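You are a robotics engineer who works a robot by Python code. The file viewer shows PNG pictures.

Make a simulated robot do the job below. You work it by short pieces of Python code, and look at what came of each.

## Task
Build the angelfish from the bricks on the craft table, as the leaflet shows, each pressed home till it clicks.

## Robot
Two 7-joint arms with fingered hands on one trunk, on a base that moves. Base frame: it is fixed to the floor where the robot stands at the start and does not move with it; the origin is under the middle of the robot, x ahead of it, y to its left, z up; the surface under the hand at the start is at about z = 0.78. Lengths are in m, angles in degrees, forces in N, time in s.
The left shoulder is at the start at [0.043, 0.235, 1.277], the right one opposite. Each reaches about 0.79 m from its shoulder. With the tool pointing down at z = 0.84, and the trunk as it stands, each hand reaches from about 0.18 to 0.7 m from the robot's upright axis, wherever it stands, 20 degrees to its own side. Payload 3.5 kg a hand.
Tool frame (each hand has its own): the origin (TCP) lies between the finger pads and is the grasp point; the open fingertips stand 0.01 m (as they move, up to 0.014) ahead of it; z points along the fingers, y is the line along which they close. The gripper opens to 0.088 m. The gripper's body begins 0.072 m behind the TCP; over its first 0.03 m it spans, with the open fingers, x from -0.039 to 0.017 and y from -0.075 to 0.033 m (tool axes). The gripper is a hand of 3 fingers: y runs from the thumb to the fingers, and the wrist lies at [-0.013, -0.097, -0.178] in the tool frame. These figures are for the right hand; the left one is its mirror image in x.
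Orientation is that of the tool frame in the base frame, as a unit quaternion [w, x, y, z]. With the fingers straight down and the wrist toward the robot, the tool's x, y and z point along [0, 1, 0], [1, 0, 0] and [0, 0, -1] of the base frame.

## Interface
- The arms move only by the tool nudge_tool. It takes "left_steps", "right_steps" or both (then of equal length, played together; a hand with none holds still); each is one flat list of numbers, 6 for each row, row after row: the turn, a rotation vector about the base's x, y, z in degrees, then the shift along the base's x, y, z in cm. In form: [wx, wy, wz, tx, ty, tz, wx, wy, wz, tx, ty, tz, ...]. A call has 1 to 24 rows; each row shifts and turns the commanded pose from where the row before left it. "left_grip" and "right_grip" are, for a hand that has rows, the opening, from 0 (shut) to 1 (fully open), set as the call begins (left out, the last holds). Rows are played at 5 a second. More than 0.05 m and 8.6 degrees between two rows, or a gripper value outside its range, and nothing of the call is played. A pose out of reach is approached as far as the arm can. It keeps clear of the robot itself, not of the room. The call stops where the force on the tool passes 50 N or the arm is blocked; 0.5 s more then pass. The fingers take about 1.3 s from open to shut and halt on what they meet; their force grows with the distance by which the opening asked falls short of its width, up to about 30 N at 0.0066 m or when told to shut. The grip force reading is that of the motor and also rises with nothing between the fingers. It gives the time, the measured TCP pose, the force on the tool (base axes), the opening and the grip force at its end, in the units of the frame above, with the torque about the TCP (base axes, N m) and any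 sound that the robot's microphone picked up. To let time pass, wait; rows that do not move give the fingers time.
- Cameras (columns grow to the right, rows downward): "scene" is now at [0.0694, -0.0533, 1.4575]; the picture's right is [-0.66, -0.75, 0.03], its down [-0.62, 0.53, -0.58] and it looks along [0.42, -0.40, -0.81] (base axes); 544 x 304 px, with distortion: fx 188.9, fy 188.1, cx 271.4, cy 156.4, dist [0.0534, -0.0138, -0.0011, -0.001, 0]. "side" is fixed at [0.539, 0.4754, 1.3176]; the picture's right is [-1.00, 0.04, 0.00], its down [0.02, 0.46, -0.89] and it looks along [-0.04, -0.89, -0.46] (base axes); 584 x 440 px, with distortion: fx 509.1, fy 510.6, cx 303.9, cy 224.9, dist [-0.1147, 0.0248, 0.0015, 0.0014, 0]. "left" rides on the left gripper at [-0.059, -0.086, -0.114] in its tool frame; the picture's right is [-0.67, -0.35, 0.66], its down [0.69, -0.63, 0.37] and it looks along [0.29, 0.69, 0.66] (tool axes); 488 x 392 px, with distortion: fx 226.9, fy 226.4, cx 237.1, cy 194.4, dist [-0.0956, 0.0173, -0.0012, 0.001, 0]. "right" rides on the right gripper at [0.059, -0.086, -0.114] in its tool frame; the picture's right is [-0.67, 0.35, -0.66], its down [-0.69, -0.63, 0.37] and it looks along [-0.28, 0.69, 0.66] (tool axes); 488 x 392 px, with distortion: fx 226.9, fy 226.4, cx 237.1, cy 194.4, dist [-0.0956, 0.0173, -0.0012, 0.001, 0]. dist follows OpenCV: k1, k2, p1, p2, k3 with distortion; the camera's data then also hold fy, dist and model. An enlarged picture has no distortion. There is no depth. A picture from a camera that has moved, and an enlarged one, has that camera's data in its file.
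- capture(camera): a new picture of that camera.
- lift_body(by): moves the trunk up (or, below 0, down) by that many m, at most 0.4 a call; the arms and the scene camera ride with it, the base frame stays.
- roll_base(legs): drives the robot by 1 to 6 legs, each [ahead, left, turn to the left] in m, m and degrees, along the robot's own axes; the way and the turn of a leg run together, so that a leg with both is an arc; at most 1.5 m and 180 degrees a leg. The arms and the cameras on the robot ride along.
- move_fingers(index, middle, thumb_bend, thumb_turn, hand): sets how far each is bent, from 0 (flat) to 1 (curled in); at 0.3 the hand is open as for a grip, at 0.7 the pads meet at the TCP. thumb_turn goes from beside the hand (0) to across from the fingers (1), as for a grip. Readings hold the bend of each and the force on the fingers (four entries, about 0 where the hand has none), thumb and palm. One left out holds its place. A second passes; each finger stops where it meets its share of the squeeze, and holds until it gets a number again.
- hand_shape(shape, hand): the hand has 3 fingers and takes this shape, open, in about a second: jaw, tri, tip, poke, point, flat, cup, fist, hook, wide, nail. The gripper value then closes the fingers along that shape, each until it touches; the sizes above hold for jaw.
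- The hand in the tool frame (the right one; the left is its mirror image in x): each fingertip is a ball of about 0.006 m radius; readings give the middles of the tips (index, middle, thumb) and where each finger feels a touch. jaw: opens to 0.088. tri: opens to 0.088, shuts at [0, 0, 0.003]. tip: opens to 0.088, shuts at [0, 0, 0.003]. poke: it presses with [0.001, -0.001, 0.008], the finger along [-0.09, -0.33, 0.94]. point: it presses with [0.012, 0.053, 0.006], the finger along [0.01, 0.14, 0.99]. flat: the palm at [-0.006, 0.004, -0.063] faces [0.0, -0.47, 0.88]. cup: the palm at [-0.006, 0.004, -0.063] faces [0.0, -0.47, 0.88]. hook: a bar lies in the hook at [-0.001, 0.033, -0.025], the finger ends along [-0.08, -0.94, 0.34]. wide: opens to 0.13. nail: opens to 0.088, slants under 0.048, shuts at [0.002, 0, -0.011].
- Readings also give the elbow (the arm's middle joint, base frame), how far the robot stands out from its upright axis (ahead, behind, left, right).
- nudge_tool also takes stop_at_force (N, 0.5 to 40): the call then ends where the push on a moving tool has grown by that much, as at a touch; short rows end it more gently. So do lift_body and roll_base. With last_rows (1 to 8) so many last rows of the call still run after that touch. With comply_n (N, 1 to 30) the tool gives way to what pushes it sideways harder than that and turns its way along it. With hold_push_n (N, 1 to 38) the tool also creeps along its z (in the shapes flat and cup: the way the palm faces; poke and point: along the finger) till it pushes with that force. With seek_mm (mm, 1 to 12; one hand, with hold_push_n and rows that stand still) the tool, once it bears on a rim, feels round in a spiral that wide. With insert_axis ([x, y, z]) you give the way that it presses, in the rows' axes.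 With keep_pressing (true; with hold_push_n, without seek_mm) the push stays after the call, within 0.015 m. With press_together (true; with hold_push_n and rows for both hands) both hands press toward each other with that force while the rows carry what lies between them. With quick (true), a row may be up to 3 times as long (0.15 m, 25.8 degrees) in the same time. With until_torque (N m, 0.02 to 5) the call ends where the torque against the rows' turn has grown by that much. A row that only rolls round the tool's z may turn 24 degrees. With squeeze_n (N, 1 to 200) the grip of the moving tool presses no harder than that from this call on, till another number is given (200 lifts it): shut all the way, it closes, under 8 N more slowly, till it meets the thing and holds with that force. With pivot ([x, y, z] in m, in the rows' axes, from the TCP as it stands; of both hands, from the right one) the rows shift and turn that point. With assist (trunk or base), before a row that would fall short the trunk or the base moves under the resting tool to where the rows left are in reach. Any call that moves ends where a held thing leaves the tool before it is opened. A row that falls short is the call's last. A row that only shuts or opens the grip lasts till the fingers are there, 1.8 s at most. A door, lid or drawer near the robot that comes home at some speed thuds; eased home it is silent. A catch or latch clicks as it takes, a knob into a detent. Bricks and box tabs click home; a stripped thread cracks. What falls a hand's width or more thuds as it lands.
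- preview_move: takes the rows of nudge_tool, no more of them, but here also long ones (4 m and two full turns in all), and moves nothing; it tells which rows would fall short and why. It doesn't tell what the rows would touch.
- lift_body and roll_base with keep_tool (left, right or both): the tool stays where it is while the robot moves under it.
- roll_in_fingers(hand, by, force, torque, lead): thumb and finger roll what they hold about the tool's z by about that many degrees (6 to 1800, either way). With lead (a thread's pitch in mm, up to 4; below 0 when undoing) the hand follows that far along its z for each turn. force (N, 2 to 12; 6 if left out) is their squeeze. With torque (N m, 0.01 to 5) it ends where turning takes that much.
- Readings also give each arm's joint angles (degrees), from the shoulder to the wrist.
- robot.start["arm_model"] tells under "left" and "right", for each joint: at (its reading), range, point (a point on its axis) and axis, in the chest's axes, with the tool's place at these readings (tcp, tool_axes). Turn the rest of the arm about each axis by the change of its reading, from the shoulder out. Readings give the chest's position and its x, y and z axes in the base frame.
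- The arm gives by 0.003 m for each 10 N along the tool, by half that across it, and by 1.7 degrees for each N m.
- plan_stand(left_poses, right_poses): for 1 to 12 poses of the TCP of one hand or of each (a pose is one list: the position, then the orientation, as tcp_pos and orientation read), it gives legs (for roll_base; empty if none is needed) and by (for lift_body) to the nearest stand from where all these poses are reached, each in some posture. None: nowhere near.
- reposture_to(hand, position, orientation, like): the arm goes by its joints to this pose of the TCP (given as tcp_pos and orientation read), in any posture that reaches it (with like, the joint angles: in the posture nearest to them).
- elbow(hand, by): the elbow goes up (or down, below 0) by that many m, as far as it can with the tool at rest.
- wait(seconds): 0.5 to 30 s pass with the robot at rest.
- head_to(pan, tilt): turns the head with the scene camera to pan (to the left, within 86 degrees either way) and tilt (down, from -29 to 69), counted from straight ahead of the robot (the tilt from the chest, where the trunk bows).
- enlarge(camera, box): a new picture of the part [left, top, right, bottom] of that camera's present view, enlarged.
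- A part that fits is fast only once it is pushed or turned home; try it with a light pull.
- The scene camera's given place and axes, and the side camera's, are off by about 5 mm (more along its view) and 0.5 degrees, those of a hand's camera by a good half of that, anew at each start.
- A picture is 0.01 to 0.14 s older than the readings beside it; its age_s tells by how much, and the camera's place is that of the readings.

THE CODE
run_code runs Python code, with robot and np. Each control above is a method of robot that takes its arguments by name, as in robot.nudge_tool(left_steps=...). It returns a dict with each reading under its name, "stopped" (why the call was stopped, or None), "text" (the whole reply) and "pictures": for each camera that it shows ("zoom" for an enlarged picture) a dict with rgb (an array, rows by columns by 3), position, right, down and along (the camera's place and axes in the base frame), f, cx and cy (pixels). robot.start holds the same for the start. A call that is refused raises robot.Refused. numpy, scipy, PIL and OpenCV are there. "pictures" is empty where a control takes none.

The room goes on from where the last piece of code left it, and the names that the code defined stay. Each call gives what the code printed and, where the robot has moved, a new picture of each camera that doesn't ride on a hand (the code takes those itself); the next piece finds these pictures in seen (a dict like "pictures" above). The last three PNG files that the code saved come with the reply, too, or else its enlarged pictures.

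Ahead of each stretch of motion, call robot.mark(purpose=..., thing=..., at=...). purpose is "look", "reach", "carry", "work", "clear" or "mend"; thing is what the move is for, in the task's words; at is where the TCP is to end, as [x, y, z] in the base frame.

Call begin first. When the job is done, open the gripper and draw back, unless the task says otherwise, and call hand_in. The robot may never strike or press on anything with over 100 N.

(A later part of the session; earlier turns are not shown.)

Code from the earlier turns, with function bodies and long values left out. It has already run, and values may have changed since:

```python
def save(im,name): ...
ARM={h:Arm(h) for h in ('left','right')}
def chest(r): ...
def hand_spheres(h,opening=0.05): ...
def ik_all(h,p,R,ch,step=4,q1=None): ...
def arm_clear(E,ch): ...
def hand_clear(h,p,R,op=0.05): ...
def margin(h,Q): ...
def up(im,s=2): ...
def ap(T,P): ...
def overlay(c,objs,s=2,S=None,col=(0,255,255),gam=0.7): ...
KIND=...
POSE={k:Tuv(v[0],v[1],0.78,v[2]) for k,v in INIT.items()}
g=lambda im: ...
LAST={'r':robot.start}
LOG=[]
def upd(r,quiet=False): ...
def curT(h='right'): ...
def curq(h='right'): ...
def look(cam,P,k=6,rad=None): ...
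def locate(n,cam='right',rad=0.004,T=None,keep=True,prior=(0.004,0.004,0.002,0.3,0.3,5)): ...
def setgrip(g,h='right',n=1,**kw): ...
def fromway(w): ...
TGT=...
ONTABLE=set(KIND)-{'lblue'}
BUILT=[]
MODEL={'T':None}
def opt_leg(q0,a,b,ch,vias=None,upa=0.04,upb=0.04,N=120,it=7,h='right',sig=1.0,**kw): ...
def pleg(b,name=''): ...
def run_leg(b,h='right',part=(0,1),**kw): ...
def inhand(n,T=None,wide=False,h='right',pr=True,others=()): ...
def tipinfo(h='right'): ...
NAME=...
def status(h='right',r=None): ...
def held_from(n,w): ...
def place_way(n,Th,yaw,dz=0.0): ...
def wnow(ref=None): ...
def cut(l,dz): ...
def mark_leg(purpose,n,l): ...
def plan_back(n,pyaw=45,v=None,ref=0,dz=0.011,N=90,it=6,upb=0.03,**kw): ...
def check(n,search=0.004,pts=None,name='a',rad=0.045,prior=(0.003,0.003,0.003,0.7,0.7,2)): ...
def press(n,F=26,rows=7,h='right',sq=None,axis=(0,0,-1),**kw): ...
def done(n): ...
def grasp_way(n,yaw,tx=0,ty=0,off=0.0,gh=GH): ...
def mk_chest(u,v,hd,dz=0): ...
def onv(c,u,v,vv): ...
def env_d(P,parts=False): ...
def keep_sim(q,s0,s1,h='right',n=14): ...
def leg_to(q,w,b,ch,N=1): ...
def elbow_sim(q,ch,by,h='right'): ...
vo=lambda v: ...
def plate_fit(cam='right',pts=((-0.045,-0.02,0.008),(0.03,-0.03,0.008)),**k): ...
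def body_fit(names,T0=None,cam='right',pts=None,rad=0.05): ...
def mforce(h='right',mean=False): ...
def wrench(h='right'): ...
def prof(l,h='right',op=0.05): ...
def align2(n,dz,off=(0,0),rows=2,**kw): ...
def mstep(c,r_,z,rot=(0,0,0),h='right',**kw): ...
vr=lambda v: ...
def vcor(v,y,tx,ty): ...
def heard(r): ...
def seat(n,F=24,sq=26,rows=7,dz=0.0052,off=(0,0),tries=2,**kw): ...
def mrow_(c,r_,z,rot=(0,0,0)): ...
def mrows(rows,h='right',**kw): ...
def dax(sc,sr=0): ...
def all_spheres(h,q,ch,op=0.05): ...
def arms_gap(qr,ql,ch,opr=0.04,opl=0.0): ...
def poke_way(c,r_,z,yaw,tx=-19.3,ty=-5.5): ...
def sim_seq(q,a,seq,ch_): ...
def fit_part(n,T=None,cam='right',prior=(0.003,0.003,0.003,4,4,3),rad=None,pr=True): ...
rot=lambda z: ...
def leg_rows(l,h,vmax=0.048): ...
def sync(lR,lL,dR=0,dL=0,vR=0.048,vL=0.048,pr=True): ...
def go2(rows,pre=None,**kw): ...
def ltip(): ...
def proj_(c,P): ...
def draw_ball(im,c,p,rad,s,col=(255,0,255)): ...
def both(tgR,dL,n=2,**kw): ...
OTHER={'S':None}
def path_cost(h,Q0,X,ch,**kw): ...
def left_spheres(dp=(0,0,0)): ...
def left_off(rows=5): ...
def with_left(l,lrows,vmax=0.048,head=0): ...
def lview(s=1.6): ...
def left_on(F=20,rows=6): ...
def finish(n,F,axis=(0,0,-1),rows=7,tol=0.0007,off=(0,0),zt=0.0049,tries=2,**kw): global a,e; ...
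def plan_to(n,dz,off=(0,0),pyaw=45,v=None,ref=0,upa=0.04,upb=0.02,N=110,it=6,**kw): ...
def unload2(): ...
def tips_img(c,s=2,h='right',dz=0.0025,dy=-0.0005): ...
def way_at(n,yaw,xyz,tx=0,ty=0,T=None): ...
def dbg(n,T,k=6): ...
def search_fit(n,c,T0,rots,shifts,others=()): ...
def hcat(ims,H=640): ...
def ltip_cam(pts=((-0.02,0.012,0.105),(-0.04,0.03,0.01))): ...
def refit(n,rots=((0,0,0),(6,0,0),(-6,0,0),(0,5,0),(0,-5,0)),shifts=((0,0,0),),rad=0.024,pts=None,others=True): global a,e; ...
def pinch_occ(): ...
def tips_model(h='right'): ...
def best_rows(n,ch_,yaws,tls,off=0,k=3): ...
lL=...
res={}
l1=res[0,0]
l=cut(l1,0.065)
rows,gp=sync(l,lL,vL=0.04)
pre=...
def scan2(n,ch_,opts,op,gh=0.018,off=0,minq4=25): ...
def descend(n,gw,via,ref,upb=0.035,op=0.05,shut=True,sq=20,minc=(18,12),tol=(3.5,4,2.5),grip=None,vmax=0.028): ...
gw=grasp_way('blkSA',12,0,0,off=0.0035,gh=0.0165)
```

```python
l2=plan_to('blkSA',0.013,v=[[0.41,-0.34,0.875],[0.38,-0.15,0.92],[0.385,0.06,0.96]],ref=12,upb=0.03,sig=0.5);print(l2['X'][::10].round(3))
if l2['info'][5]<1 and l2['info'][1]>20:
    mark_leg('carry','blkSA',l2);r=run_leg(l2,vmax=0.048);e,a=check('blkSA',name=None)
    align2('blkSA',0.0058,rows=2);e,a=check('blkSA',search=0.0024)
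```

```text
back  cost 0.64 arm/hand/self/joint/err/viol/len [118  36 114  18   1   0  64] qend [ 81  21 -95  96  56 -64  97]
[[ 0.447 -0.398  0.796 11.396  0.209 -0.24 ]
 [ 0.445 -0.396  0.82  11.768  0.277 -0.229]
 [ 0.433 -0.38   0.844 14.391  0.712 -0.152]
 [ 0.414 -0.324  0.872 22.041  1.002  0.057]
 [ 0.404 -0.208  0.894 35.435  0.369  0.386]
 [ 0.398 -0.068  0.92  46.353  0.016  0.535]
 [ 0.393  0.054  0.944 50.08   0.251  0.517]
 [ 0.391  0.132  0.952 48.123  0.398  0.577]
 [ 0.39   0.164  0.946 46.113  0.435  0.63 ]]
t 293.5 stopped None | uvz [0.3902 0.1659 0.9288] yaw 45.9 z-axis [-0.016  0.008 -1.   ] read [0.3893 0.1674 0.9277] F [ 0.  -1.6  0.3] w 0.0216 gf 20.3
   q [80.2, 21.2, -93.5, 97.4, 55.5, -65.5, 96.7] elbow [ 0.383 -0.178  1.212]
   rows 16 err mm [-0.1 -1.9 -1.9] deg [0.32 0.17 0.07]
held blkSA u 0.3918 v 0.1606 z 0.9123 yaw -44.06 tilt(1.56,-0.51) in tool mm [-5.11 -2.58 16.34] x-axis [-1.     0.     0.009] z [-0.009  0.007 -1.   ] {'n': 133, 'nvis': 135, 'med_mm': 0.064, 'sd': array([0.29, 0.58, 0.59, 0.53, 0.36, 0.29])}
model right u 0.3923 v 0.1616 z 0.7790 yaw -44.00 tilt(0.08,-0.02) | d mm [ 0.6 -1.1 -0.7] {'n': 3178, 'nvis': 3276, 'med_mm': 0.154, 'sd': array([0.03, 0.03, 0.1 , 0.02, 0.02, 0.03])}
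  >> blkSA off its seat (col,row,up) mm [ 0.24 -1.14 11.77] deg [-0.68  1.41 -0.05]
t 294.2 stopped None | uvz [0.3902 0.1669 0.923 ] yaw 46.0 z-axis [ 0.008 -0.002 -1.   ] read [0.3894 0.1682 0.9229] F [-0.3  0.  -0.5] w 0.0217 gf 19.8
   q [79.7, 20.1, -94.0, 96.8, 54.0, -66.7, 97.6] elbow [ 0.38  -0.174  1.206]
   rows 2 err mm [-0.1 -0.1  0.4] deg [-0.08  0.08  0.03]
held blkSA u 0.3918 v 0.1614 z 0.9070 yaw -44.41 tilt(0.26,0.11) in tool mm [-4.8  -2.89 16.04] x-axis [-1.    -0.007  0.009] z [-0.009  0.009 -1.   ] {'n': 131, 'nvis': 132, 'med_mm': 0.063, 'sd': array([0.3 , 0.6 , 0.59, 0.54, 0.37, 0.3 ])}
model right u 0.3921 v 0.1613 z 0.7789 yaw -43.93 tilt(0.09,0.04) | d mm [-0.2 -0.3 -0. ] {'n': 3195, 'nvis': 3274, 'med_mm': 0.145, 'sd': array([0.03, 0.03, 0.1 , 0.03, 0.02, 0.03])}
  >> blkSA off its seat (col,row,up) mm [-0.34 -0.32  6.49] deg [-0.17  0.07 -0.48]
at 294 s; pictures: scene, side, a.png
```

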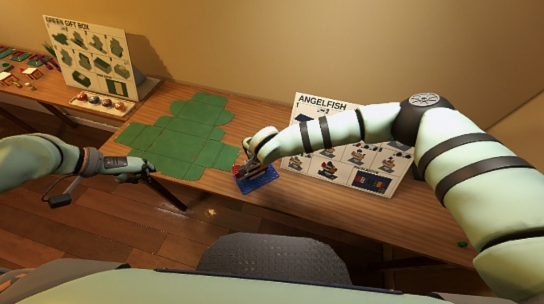

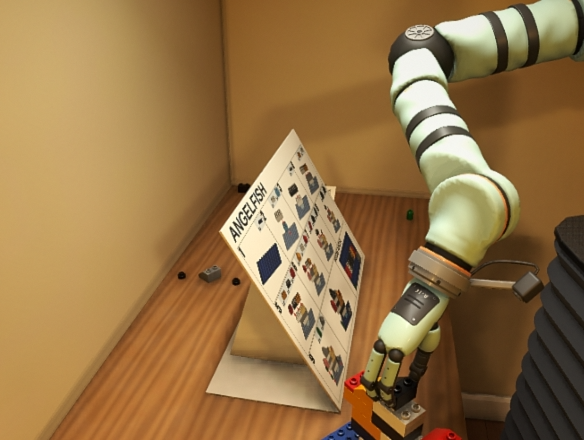

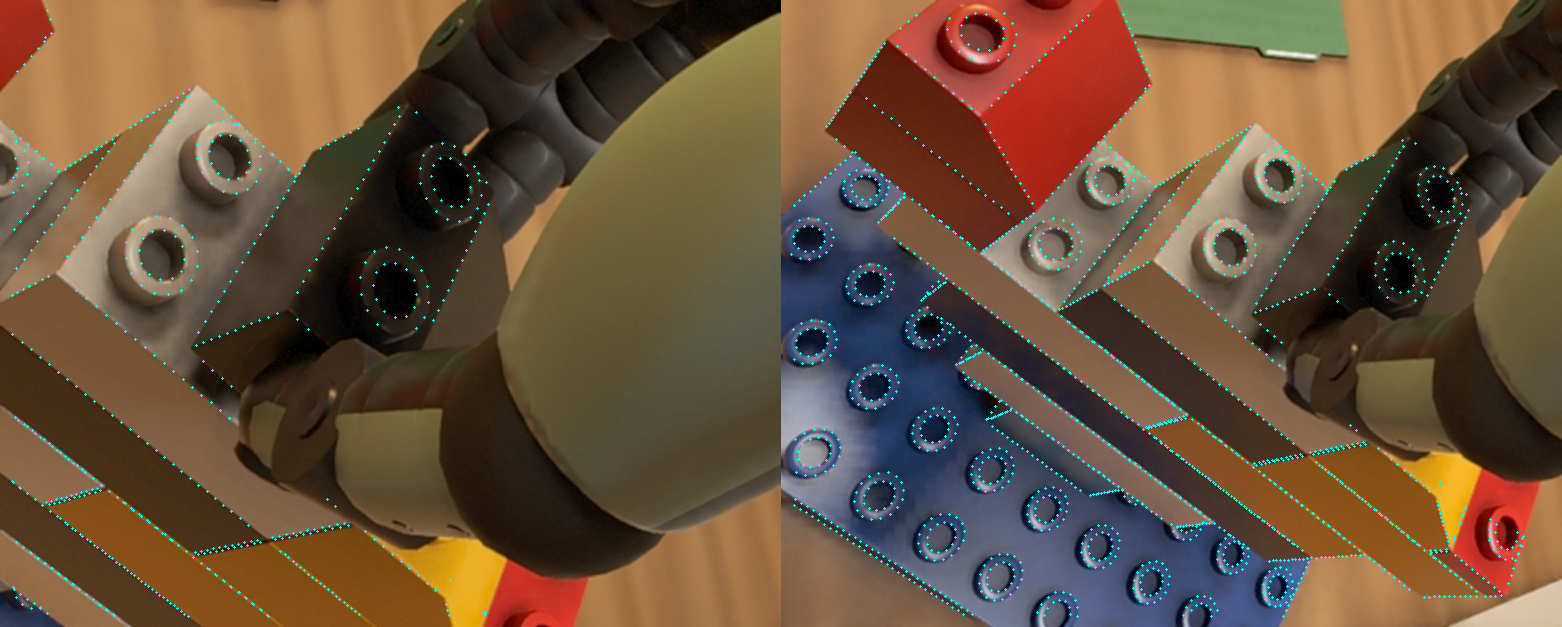

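```python
import inspect
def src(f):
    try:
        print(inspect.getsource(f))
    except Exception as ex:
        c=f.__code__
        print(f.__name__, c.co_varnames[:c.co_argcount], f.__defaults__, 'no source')
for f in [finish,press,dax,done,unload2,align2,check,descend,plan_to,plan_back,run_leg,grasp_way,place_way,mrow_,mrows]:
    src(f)
print(e,a)
print(TGT); print(POSE); print(KIND); print(NAME)
```

```text
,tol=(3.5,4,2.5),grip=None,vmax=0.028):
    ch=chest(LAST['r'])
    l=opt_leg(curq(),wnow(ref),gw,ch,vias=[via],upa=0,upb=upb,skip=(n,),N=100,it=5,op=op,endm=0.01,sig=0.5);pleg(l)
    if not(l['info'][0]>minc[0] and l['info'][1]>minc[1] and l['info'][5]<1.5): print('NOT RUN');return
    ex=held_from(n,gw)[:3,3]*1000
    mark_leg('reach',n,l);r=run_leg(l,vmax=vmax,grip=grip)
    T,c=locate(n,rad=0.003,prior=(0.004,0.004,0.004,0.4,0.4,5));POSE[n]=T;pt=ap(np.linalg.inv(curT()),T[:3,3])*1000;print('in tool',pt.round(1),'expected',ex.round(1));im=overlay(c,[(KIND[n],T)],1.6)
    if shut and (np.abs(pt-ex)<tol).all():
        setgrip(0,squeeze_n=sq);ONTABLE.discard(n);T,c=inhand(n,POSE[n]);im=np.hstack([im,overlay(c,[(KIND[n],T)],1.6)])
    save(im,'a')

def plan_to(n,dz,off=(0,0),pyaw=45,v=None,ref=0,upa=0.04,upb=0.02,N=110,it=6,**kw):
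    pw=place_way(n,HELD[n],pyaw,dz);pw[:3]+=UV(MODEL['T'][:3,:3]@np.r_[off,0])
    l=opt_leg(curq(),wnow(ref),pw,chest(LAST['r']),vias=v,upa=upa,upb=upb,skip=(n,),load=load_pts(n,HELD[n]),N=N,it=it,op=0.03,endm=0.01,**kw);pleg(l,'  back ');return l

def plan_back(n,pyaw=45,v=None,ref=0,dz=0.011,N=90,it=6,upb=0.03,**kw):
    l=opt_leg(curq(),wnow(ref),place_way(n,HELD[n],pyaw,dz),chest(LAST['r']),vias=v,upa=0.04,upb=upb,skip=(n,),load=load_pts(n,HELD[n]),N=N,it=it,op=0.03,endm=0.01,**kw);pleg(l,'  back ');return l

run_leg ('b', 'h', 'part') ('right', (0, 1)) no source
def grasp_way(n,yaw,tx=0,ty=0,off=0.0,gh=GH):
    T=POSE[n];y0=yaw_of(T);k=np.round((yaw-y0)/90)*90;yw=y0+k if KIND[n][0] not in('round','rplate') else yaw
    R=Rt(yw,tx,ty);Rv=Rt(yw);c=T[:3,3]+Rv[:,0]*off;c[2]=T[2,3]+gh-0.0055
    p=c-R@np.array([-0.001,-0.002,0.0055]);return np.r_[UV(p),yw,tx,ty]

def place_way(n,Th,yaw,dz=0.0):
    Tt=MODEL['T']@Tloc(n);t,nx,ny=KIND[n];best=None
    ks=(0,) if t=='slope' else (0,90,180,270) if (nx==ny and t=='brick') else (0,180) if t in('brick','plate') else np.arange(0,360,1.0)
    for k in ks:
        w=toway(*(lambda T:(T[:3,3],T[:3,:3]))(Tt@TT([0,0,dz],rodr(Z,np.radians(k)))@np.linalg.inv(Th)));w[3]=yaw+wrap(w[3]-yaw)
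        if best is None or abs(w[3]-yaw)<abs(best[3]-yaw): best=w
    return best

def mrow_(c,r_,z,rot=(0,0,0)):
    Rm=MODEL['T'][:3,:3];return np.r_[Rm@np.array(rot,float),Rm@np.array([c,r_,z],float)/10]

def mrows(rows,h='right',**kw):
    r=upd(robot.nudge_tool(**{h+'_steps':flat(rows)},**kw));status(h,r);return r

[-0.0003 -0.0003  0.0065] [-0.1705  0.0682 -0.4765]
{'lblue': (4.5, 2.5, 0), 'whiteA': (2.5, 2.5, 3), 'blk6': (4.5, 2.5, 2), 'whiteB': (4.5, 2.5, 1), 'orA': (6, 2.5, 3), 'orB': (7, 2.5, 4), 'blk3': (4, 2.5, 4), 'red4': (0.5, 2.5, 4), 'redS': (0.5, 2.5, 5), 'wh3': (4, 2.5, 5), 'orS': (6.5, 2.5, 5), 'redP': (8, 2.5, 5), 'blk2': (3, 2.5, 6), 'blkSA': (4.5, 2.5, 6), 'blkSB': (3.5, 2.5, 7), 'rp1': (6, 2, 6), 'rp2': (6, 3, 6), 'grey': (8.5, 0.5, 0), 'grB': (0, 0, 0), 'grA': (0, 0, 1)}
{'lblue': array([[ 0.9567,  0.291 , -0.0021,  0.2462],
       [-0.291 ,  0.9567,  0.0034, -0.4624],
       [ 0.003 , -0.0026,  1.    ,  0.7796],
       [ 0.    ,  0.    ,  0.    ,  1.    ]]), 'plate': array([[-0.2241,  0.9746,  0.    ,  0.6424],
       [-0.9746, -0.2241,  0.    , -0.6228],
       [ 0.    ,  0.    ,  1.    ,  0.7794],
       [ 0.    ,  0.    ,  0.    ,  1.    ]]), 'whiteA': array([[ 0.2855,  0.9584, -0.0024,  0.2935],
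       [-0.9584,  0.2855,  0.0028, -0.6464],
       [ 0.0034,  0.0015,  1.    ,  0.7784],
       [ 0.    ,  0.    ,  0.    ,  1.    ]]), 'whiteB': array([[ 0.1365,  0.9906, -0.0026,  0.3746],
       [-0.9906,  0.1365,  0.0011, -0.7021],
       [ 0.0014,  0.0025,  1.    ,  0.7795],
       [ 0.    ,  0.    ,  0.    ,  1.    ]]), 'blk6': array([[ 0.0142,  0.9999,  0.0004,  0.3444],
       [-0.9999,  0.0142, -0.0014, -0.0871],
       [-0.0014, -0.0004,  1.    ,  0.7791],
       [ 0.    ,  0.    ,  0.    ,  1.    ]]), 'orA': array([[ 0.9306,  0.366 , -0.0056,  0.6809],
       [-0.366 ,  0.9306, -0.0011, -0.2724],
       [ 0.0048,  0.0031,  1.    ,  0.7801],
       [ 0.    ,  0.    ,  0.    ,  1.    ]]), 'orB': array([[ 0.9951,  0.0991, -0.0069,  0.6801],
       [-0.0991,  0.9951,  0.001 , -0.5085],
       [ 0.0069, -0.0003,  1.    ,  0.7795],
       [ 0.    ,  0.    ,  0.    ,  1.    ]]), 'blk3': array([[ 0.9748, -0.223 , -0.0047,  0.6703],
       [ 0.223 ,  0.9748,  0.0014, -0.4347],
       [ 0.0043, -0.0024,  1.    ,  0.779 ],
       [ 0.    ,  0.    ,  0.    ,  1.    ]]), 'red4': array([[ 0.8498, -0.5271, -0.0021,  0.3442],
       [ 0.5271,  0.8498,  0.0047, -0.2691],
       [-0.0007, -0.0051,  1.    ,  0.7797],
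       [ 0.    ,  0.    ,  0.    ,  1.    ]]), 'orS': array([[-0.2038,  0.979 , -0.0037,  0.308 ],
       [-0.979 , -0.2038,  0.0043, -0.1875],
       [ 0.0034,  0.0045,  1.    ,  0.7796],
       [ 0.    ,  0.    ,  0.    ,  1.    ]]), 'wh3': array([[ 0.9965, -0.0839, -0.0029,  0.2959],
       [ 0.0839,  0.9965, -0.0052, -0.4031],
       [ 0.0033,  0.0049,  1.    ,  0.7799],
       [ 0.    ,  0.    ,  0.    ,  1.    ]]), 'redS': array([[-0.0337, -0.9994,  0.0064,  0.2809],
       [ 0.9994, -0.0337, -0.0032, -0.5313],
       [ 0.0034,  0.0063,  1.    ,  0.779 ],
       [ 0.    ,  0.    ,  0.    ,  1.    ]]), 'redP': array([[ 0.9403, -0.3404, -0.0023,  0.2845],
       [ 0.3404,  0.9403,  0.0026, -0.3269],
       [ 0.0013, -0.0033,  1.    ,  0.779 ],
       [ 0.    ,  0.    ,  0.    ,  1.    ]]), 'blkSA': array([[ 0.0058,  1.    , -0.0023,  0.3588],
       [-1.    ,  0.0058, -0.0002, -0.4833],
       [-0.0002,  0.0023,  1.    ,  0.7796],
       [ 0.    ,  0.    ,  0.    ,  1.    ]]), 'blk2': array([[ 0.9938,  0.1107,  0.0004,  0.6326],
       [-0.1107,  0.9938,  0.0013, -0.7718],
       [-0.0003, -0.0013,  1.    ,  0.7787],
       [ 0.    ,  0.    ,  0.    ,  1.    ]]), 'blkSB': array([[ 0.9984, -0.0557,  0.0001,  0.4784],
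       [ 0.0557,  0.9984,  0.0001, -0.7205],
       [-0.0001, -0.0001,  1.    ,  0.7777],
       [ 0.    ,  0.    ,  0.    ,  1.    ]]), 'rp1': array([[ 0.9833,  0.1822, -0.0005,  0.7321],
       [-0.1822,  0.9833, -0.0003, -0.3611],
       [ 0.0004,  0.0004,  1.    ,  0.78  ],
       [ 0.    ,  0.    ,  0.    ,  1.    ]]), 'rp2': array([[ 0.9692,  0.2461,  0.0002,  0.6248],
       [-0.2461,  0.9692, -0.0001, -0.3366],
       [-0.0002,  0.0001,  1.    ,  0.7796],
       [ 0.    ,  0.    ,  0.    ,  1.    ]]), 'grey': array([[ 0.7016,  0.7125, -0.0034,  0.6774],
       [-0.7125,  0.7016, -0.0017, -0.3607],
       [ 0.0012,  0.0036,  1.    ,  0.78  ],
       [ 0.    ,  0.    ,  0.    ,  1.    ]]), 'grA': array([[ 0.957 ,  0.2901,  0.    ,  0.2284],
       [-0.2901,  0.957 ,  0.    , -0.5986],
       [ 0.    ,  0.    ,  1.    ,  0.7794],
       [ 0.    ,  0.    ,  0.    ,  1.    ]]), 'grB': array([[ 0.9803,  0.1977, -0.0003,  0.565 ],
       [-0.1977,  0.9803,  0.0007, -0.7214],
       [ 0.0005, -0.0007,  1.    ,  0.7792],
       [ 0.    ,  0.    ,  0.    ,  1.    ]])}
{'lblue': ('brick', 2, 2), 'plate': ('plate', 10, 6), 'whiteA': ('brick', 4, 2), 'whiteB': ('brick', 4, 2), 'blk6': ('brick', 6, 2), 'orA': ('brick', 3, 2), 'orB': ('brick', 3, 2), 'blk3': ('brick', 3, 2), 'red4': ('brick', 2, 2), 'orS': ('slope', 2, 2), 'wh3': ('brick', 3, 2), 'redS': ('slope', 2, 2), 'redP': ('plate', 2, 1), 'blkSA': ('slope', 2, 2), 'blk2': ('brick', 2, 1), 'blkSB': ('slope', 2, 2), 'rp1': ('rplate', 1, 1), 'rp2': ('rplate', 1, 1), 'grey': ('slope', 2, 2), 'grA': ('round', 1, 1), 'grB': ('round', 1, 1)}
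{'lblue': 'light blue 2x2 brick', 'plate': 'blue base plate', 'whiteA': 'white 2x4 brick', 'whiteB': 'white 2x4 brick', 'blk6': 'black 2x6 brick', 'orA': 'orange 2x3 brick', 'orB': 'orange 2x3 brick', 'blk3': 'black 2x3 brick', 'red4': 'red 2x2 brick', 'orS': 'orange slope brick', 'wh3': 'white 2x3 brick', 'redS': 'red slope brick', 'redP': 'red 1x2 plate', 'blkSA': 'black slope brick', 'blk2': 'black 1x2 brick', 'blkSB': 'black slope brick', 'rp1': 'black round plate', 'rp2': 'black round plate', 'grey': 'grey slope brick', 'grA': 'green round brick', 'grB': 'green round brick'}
at 294 s; pictures: none, as the robot has not moved
```

```python
ok=finish('blkSA',17,dax(0.02,0));print(ok)
```

```text
t 295.8 stopped None | uvz [0.3903 0.1679 0.9151] yaw 46.0 z-axis [ 0.011  0.001 -1.   ] read [0.3906 0.1675 0.9144] F [ 0.8 -0.  15.2] w 0.0224 gf 20.2
   q [78.6, 19.6, -94.3, 95.5, 52.7, -65.8, 97.1] elbow [ 0.377 -0.171  1.2  ]
   >> heard: click
   t 295.8 tips [[0.0045, 0.017, 0.0027], [-0.0097, 0.0161, 0.0028], [-0.0008, -0.021, 0.0026]] ff [13.2, 8.6, 0.0, 0.0, 21.5, 0.0] w 0.0224 gf 20.2
   mean [0.13, -0.25, 10.99] torque [-0.05, -0.01, 0.03]
   on model F(col,row,z) [ -0.6  -0.5 -15.2] line at neck joints (col,row) mm [array([-7.2, -1.9]), array([-8. , -2.5])]
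held blkSA u 0.3920 v 0.1622 z 0.9006 yaw -44.26 tilt(-0.19,0.13) in tool mm [-4.99 -3.   14.48] x-axis [-1.    -0.005  0.003] z [-0.004  0.007 -1.   ] {'n': 132, 'nvis': 132, 'med_mm': 0.063, 'sd': array([0.28, 0.58, 0.56, 0.51, 0.36, 0.3 ])}
model right u 0.3919 v 0.1622 z 0.7790 yaw -43.99 tilt(0.01,0.04) | d mm [-0.2  0.9  0. ] {'n': 3137, 'nvis': 3230, 'med_mm': 0.144, 'sd': array([0.03, 0.03, 0.1 , 0.03, 0.02, 0.03])}
  >> blkSA off its seat (col,row,up) mm [0.14 0.02 0.06] deg [ 0.08 -0.2  -0.27]
HEARD ['heard: click']
True
at 296 s; pictures: scene, side, a.png
```

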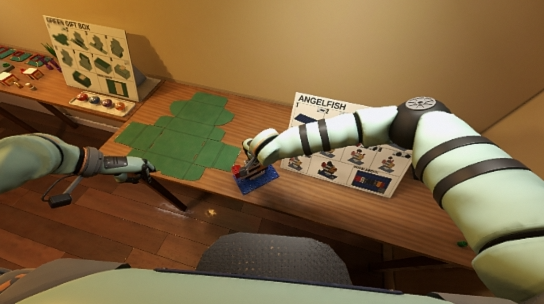

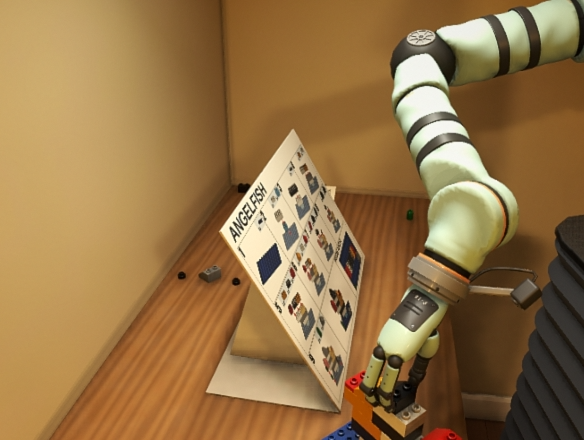

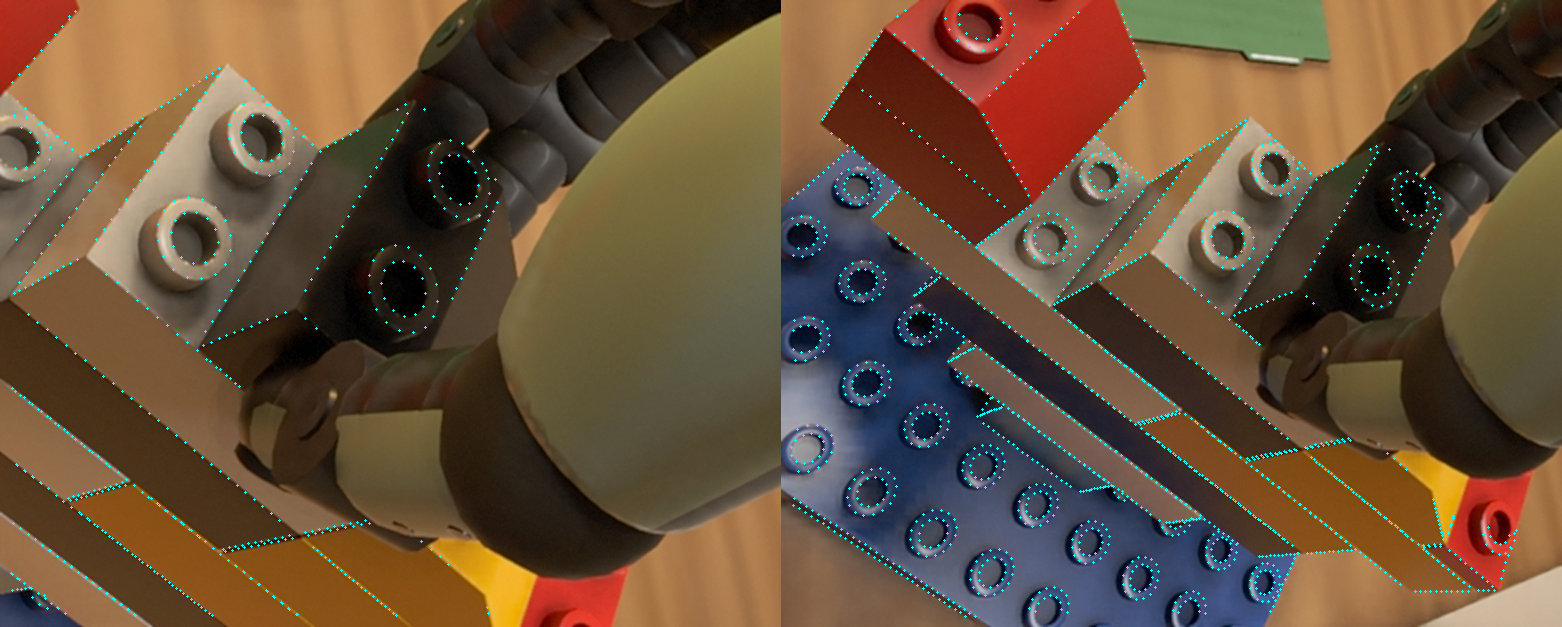

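```python
done('blkSA')
import types
fs={k:v for k,v in globals().items() if isinstance(v,types.FunctionType)}
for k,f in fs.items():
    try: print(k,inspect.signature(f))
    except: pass
print(ONTABLE,BUILT)
```

```text
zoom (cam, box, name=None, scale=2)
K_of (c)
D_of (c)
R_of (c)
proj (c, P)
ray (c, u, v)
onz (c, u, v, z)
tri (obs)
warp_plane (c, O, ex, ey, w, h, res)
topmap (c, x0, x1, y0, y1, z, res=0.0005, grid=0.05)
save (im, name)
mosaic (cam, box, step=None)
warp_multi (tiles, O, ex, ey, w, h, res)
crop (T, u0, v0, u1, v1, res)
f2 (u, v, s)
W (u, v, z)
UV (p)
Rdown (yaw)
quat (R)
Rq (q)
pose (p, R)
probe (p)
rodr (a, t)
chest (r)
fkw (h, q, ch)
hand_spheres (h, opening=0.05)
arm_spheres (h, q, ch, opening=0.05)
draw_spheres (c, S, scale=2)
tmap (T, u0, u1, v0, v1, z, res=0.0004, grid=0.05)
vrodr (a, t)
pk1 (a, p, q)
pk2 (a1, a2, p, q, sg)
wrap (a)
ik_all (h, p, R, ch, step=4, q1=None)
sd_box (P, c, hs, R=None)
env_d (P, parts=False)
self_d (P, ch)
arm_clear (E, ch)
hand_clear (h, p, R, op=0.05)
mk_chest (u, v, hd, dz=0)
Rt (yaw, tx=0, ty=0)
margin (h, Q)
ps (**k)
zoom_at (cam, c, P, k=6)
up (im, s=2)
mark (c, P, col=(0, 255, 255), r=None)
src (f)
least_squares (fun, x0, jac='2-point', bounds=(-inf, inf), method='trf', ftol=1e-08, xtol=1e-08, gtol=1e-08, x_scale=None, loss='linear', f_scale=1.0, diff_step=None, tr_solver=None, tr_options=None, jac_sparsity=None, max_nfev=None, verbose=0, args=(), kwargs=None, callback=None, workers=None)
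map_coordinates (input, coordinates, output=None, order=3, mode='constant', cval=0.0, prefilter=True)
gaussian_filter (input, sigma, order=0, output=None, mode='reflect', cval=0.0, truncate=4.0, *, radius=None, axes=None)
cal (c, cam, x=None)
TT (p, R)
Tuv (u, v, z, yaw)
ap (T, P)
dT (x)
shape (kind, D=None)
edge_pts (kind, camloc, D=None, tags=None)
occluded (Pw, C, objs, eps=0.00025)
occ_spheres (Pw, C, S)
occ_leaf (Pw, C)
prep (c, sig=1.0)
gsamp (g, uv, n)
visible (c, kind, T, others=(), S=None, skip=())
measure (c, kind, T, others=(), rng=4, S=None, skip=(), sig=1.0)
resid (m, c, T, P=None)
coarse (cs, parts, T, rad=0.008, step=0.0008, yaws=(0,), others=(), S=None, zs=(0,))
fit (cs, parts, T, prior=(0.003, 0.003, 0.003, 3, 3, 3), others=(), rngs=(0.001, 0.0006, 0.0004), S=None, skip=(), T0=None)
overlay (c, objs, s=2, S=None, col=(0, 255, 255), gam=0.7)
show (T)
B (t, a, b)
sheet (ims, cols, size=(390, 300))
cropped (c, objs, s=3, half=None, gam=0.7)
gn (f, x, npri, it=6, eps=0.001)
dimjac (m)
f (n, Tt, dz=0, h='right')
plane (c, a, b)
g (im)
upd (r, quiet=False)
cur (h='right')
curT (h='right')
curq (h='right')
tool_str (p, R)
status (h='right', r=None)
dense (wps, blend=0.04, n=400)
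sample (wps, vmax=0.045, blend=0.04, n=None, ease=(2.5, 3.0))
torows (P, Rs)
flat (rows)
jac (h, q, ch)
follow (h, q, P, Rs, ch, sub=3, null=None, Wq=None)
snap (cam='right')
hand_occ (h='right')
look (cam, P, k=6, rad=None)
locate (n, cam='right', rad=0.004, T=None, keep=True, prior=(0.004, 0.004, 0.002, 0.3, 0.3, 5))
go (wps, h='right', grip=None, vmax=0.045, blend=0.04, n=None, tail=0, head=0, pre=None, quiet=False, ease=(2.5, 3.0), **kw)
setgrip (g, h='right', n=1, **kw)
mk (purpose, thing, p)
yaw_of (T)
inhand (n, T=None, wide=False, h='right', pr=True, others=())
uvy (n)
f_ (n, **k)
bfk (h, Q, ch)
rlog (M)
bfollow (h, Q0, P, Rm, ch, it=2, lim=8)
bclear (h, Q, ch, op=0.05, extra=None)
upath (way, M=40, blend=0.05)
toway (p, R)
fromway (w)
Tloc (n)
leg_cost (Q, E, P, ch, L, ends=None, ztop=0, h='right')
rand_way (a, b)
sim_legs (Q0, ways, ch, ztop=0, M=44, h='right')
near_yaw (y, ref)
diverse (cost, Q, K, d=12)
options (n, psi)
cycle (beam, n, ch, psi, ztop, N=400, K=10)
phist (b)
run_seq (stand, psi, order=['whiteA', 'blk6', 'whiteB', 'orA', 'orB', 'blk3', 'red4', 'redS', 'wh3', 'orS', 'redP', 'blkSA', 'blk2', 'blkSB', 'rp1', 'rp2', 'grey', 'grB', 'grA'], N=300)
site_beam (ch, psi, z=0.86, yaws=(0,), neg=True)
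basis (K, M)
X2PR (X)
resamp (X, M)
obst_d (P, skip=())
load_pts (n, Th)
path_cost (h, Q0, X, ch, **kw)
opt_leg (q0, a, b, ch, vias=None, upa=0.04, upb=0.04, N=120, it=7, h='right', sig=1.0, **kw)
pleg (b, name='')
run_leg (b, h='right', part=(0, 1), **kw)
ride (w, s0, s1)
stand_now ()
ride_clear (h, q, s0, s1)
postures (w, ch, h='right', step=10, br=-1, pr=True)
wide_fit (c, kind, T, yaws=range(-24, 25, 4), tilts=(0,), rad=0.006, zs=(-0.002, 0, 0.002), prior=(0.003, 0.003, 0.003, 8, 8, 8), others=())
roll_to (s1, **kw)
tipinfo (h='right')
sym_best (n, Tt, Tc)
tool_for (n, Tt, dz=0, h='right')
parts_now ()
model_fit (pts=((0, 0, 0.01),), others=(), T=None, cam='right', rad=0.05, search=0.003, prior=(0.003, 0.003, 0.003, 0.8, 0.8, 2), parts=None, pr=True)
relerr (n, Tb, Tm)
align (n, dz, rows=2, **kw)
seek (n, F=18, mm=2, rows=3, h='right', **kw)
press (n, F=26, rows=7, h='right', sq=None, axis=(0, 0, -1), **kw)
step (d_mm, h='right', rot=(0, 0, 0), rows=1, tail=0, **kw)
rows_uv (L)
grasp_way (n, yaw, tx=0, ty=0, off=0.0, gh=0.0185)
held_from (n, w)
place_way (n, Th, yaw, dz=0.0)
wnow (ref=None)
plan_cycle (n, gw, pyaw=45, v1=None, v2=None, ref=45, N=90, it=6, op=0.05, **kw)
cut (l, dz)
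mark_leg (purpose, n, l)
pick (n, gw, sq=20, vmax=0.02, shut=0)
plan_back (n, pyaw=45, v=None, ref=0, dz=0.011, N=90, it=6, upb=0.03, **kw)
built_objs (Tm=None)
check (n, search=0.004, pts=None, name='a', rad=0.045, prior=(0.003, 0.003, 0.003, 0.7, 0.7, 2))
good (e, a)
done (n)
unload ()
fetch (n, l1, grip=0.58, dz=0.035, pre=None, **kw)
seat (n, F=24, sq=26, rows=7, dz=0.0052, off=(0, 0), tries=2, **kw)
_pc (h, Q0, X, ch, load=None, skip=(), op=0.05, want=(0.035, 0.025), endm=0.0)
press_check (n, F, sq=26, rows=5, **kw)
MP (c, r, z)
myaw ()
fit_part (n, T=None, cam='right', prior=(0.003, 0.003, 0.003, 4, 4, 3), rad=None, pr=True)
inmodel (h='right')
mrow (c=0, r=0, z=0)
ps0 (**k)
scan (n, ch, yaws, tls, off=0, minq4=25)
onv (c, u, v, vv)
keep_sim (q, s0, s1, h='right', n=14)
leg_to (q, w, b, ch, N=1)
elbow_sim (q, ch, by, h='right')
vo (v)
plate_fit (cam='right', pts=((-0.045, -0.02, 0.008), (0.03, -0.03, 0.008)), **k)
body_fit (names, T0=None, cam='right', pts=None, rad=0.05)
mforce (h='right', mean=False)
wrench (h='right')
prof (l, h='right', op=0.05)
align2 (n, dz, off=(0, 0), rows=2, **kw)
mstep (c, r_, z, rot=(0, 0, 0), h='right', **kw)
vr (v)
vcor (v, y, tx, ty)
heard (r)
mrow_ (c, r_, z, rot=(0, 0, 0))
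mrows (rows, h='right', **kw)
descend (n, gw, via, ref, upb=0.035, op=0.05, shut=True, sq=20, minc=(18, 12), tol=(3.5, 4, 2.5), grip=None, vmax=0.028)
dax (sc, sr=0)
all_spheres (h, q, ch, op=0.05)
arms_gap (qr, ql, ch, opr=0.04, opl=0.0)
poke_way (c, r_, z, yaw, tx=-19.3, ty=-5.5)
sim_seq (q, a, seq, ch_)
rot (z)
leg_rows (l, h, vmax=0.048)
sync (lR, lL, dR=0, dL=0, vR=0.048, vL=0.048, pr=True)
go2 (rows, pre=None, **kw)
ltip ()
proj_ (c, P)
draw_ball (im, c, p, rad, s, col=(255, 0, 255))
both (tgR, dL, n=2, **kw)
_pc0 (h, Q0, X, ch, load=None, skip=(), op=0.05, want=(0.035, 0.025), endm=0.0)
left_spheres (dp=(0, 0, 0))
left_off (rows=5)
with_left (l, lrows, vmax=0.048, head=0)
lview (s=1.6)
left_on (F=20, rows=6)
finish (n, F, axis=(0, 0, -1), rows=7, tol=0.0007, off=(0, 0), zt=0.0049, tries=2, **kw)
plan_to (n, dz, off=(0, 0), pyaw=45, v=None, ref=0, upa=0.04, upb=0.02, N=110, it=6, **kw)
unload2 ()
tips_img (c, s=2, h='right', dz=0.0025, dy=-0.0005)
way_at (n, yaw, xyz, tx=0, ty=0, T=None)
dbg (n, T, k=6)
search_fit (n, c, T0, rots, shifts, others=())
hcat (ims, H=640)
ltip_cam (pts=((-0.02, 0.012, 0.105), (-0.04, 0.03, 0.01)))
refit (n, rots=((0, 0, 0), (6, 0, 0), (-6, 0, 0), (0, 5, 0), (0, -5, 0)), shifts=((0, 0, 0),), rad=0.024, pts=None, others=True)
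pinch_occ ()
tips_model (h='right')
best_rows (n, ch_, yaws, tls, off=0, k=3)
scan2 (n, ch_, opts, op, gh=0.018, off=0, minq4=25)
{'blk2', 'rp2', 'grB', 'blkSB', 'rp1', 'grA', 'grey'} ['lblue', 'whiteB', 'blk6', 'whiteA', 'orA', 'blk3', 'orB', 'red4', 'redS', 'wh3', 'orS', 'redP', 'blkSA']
at 296 s; pictures: none, as the robot has not moved
```

```python
import os
print([k for k in LAST['r'].keys()])
seen_=set()
for d in LOG:
    t=d.get('right_fingertips') or d.get('right_finger tips') or d.get('right_tips')
    if t is None: continue
    key=tuple(np.round(np.array(t)[1]*100))
    if key not in seen_:
        seen_.add(key);print(d['time_s'],t,d['right_gripper_width'])
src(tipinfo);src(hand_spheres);print(hand_spheres('right',0.042).round(3))
```

```text
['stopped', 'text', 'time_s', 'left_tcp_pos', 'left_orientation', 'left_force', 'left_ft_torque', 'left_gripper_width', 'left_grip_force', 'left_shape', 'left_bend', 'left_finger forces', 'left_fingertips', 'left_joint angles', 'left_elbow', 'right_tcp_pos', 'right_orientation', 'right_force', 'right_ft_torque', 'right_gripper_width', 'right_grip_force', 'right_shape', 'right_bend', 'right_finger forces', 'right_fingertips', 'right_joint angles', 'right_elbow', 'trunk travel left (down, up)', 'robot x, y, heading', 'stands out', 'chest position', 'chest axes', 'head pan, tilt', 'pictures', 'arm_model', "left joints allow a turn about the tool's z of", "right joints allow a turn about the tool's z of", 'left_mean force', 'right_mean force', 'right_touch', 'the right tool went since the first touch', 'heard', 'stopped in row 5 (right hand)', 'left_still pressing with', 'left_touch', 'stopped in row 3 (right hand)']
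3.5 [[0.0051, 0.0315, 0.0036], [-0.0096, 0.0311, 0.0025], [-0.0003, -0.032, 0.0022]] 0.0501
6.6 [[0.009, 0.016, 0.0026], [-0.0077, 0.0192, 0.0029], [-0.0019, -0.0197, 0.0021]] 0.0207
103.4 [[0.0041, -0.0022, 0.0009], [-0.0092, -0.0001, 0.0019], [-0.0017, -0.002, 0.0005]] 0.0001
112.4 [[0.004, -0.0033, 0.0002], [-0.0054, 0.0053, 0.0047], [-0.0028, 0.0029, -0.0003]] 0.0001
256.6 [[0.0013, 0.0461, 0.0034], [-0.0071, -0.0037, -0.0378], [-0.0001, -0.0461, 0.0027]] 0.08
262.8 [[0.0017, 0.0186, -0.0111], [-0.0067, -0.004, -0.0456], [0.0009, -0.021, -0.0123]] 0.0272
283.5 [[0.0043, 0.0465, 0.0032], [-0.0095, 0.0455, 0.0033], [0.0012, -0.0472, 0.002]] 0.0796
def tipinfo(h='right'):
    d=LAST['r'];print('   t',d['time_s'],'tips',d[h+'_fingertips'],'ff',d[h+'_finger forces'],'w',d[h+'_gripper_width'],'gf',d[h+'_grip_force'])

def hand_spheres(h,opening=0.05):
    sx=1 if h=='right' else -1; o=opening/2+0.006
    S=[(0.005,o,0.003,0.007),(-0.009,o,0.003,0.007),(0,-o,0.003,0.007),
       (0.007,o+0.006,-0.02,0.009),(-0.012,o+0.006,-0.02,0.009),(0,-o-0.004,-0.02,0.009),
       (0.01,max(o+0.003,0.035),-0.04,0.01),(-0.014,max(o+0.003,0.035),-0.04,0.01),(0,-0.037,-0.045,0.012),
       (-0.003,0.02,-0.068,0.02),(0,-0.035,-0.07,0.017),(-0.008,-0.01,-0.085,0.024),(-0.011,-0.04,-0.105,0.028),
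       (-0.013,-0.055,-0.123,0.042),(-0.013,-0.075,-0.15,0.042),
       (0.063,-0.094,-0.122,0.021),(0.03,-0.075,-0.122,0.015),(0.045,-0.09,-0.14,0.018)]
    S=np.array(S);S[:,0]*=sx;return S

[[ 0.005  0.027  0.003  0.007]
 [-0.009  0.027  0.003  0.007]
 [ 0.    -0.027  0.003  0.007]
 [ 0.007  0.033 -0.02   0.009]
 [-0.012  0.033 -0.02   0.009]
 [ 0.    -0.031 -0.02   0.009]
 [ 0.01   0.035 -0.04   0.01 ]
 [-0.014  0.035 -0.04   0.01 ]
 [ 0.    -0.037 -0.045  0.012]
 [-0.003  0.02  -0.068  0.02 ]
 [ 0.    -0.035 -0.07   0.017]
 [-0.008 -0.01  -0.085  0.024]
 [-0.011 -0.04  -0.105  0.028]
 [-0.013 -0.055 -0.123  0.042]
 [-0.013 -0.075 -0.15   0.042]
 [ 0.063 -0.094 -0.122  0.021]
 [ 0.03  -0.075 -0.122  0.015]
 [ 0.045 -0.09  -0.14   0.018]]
at 296 s; pictures: none, as the robot has not moved
```

```python
import time
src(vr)
for st in [(0.055,-0.22,58,0),(0.055,-0.24,45,0),(0.055,-0.22,35,0),(0.055,-0.19,50,0)]:
    ch_=mk_chest(*st);print('=====',st)
    for n,o in [('blk2',(5,-5,-15)),('blkSB',(-75.4,5,0)),('grB',(-100,7,0))]:
        w=grasp_way(n,*o,gh=0.018);Q,E=ik_all('right',*fromway(w),ch_,step=6)
        if len(Q):
            c,s=arm_clear(E,ch_);m=margin('right',Q);ok=(m>10)&(s>0.015)&(c>0.012)
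            print(n,[(Q[i].round().astype(int).tolist(),round(c[i]*1000)) for i in np.where(ok)[0][np.argsort(Q[ok,0])][::3]][:6])
    for yaw,ty in [(46,-15),(-134,0),(-134,-15)]:
        w=np.r_[0.375,0.18,0.915,yaw,-5 if ty else 0,ty];Q,E=ik_all('right',*fromway(w),ch_,step=6)
        if len(Q):
            c,s=arm_clear(E,ch_);m=margin('right',Q);ok=(m>10)&(s>0.015)&(c>0.012)
            print('site',yaw,ty,[(Q[i].round().astype(int).tolist(),round(c[i]*1000)) for i in np.where(ok)[0][np.argsort(Q[ok,0])][::4]][:8])
print(ARM['right'].rng)
```

```text
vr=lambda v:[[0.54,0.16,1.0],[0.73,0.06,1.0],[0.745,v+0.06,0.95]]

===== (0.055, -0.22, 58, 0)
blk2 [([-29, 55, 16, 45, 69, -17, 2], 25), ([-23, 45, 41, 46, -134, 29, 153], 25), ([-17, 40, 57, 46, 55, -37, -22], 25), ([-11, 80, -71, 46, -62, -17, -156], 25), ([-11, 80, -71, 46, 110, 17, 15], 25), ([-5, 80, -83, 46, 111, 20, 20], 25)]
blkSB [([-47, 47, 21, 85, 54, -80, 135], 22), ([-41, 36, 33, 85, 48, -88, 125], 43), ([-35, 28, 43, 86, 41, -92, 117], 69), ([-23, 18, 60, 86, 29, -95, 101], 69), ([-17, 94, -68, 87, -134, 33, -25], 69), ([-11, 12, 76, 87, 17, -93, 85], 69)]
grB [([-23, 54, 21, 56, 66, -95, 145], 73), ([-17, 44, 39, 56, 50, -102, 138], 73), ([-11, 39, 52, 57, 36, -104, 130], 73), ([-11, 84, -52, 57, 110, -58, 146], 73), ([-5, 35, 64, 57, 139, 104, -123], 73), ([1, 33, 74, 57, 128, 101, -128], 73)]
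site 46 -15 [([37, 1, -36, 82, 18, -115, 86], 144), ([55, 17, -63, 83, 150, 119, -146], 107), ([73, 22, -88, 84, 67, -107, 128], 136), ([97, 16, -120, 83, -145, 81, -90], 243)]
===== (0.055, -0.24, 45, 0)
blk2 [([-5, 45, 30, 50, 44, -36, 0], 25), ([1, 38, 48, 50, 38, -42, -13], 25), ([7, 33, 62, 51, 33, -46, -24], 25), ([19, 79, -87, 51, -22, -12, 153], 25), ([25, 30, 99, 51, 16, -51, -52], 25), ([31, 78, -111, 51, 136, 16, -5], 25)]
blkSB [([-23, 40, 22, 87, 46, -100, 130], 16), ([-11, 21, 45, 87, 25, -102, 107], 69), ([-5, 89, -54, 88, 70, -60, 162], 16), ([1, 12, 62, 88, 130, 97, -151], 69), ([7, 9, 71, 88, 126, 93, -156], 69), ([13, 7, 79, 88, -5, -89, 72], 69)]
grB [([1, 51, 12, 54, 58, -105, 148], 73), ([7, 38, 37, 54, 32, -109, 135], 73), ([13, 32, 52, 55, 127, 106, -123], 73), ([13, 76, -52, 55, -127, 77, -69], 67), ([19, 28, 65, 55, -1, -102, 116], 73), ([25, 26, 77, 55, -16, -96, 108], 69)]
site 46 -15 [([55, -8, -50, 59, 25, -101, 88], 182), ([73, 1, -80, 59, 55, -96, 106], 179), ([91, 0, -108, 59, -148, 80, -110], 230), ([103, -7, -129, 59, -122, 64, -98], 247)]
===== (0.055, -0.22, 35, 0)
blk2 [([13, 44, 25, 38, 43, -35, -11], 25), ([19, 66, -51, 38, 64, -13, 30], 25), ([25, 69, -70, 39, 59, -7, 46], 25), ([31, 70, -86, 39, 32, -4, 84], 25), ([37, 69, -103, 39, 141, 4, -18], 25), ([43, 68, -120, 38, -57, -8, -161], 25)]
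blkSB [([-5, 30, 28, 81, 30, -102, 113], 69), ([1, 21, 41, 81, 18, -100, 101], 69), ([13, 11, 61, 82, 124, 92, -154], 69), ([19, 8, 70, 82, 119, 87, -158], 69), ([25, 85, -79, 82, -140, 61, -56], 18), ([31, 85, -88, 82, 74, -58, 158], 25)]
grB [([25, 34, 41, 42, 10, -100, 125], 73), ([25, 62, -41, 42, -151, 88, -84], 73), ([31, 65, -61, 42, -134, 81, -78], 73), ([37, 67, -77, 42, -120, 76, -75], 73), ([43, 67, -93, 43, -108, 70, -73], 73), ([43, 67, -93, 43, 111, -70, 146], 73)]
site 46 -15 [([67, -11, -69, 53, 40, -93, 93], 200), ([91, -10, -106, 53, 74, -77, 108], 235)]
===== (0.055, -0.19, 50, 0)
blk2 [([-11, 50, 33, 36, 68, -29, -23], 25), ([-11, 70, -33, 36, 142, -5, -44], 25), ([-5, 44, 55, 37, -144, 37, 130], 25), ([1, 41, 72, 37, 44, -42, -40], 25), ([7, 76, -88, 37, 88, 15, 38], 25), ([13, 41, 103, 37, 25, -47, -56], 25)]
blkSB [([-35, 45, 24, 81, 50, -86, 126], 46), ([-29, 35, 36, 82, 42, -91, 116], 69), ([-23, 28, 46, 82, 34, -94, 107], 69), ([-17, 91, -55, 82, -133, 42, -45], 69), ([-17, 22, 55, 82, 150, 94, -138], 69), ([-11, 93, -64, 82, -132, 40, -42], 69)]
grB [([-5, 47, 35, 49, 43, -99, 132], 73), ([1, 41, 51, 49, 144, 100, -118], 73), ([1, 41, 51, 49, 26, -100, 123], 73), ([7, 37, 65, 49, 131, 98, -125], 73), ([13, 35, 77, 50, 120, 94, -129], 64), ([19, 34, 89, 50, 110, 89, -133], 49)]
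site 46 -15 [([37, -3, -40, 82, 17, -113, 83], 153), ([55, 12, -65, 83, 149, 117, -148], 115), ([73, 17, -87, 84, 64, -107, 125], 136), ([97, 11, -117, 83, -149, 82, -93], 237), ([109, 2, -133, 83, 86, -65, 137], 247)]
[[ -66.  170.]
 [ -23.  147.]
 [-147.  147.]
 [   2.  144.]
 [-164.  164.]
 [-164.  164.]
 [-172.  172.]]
at 296 s; pictures: none, as the robot has not moved
```

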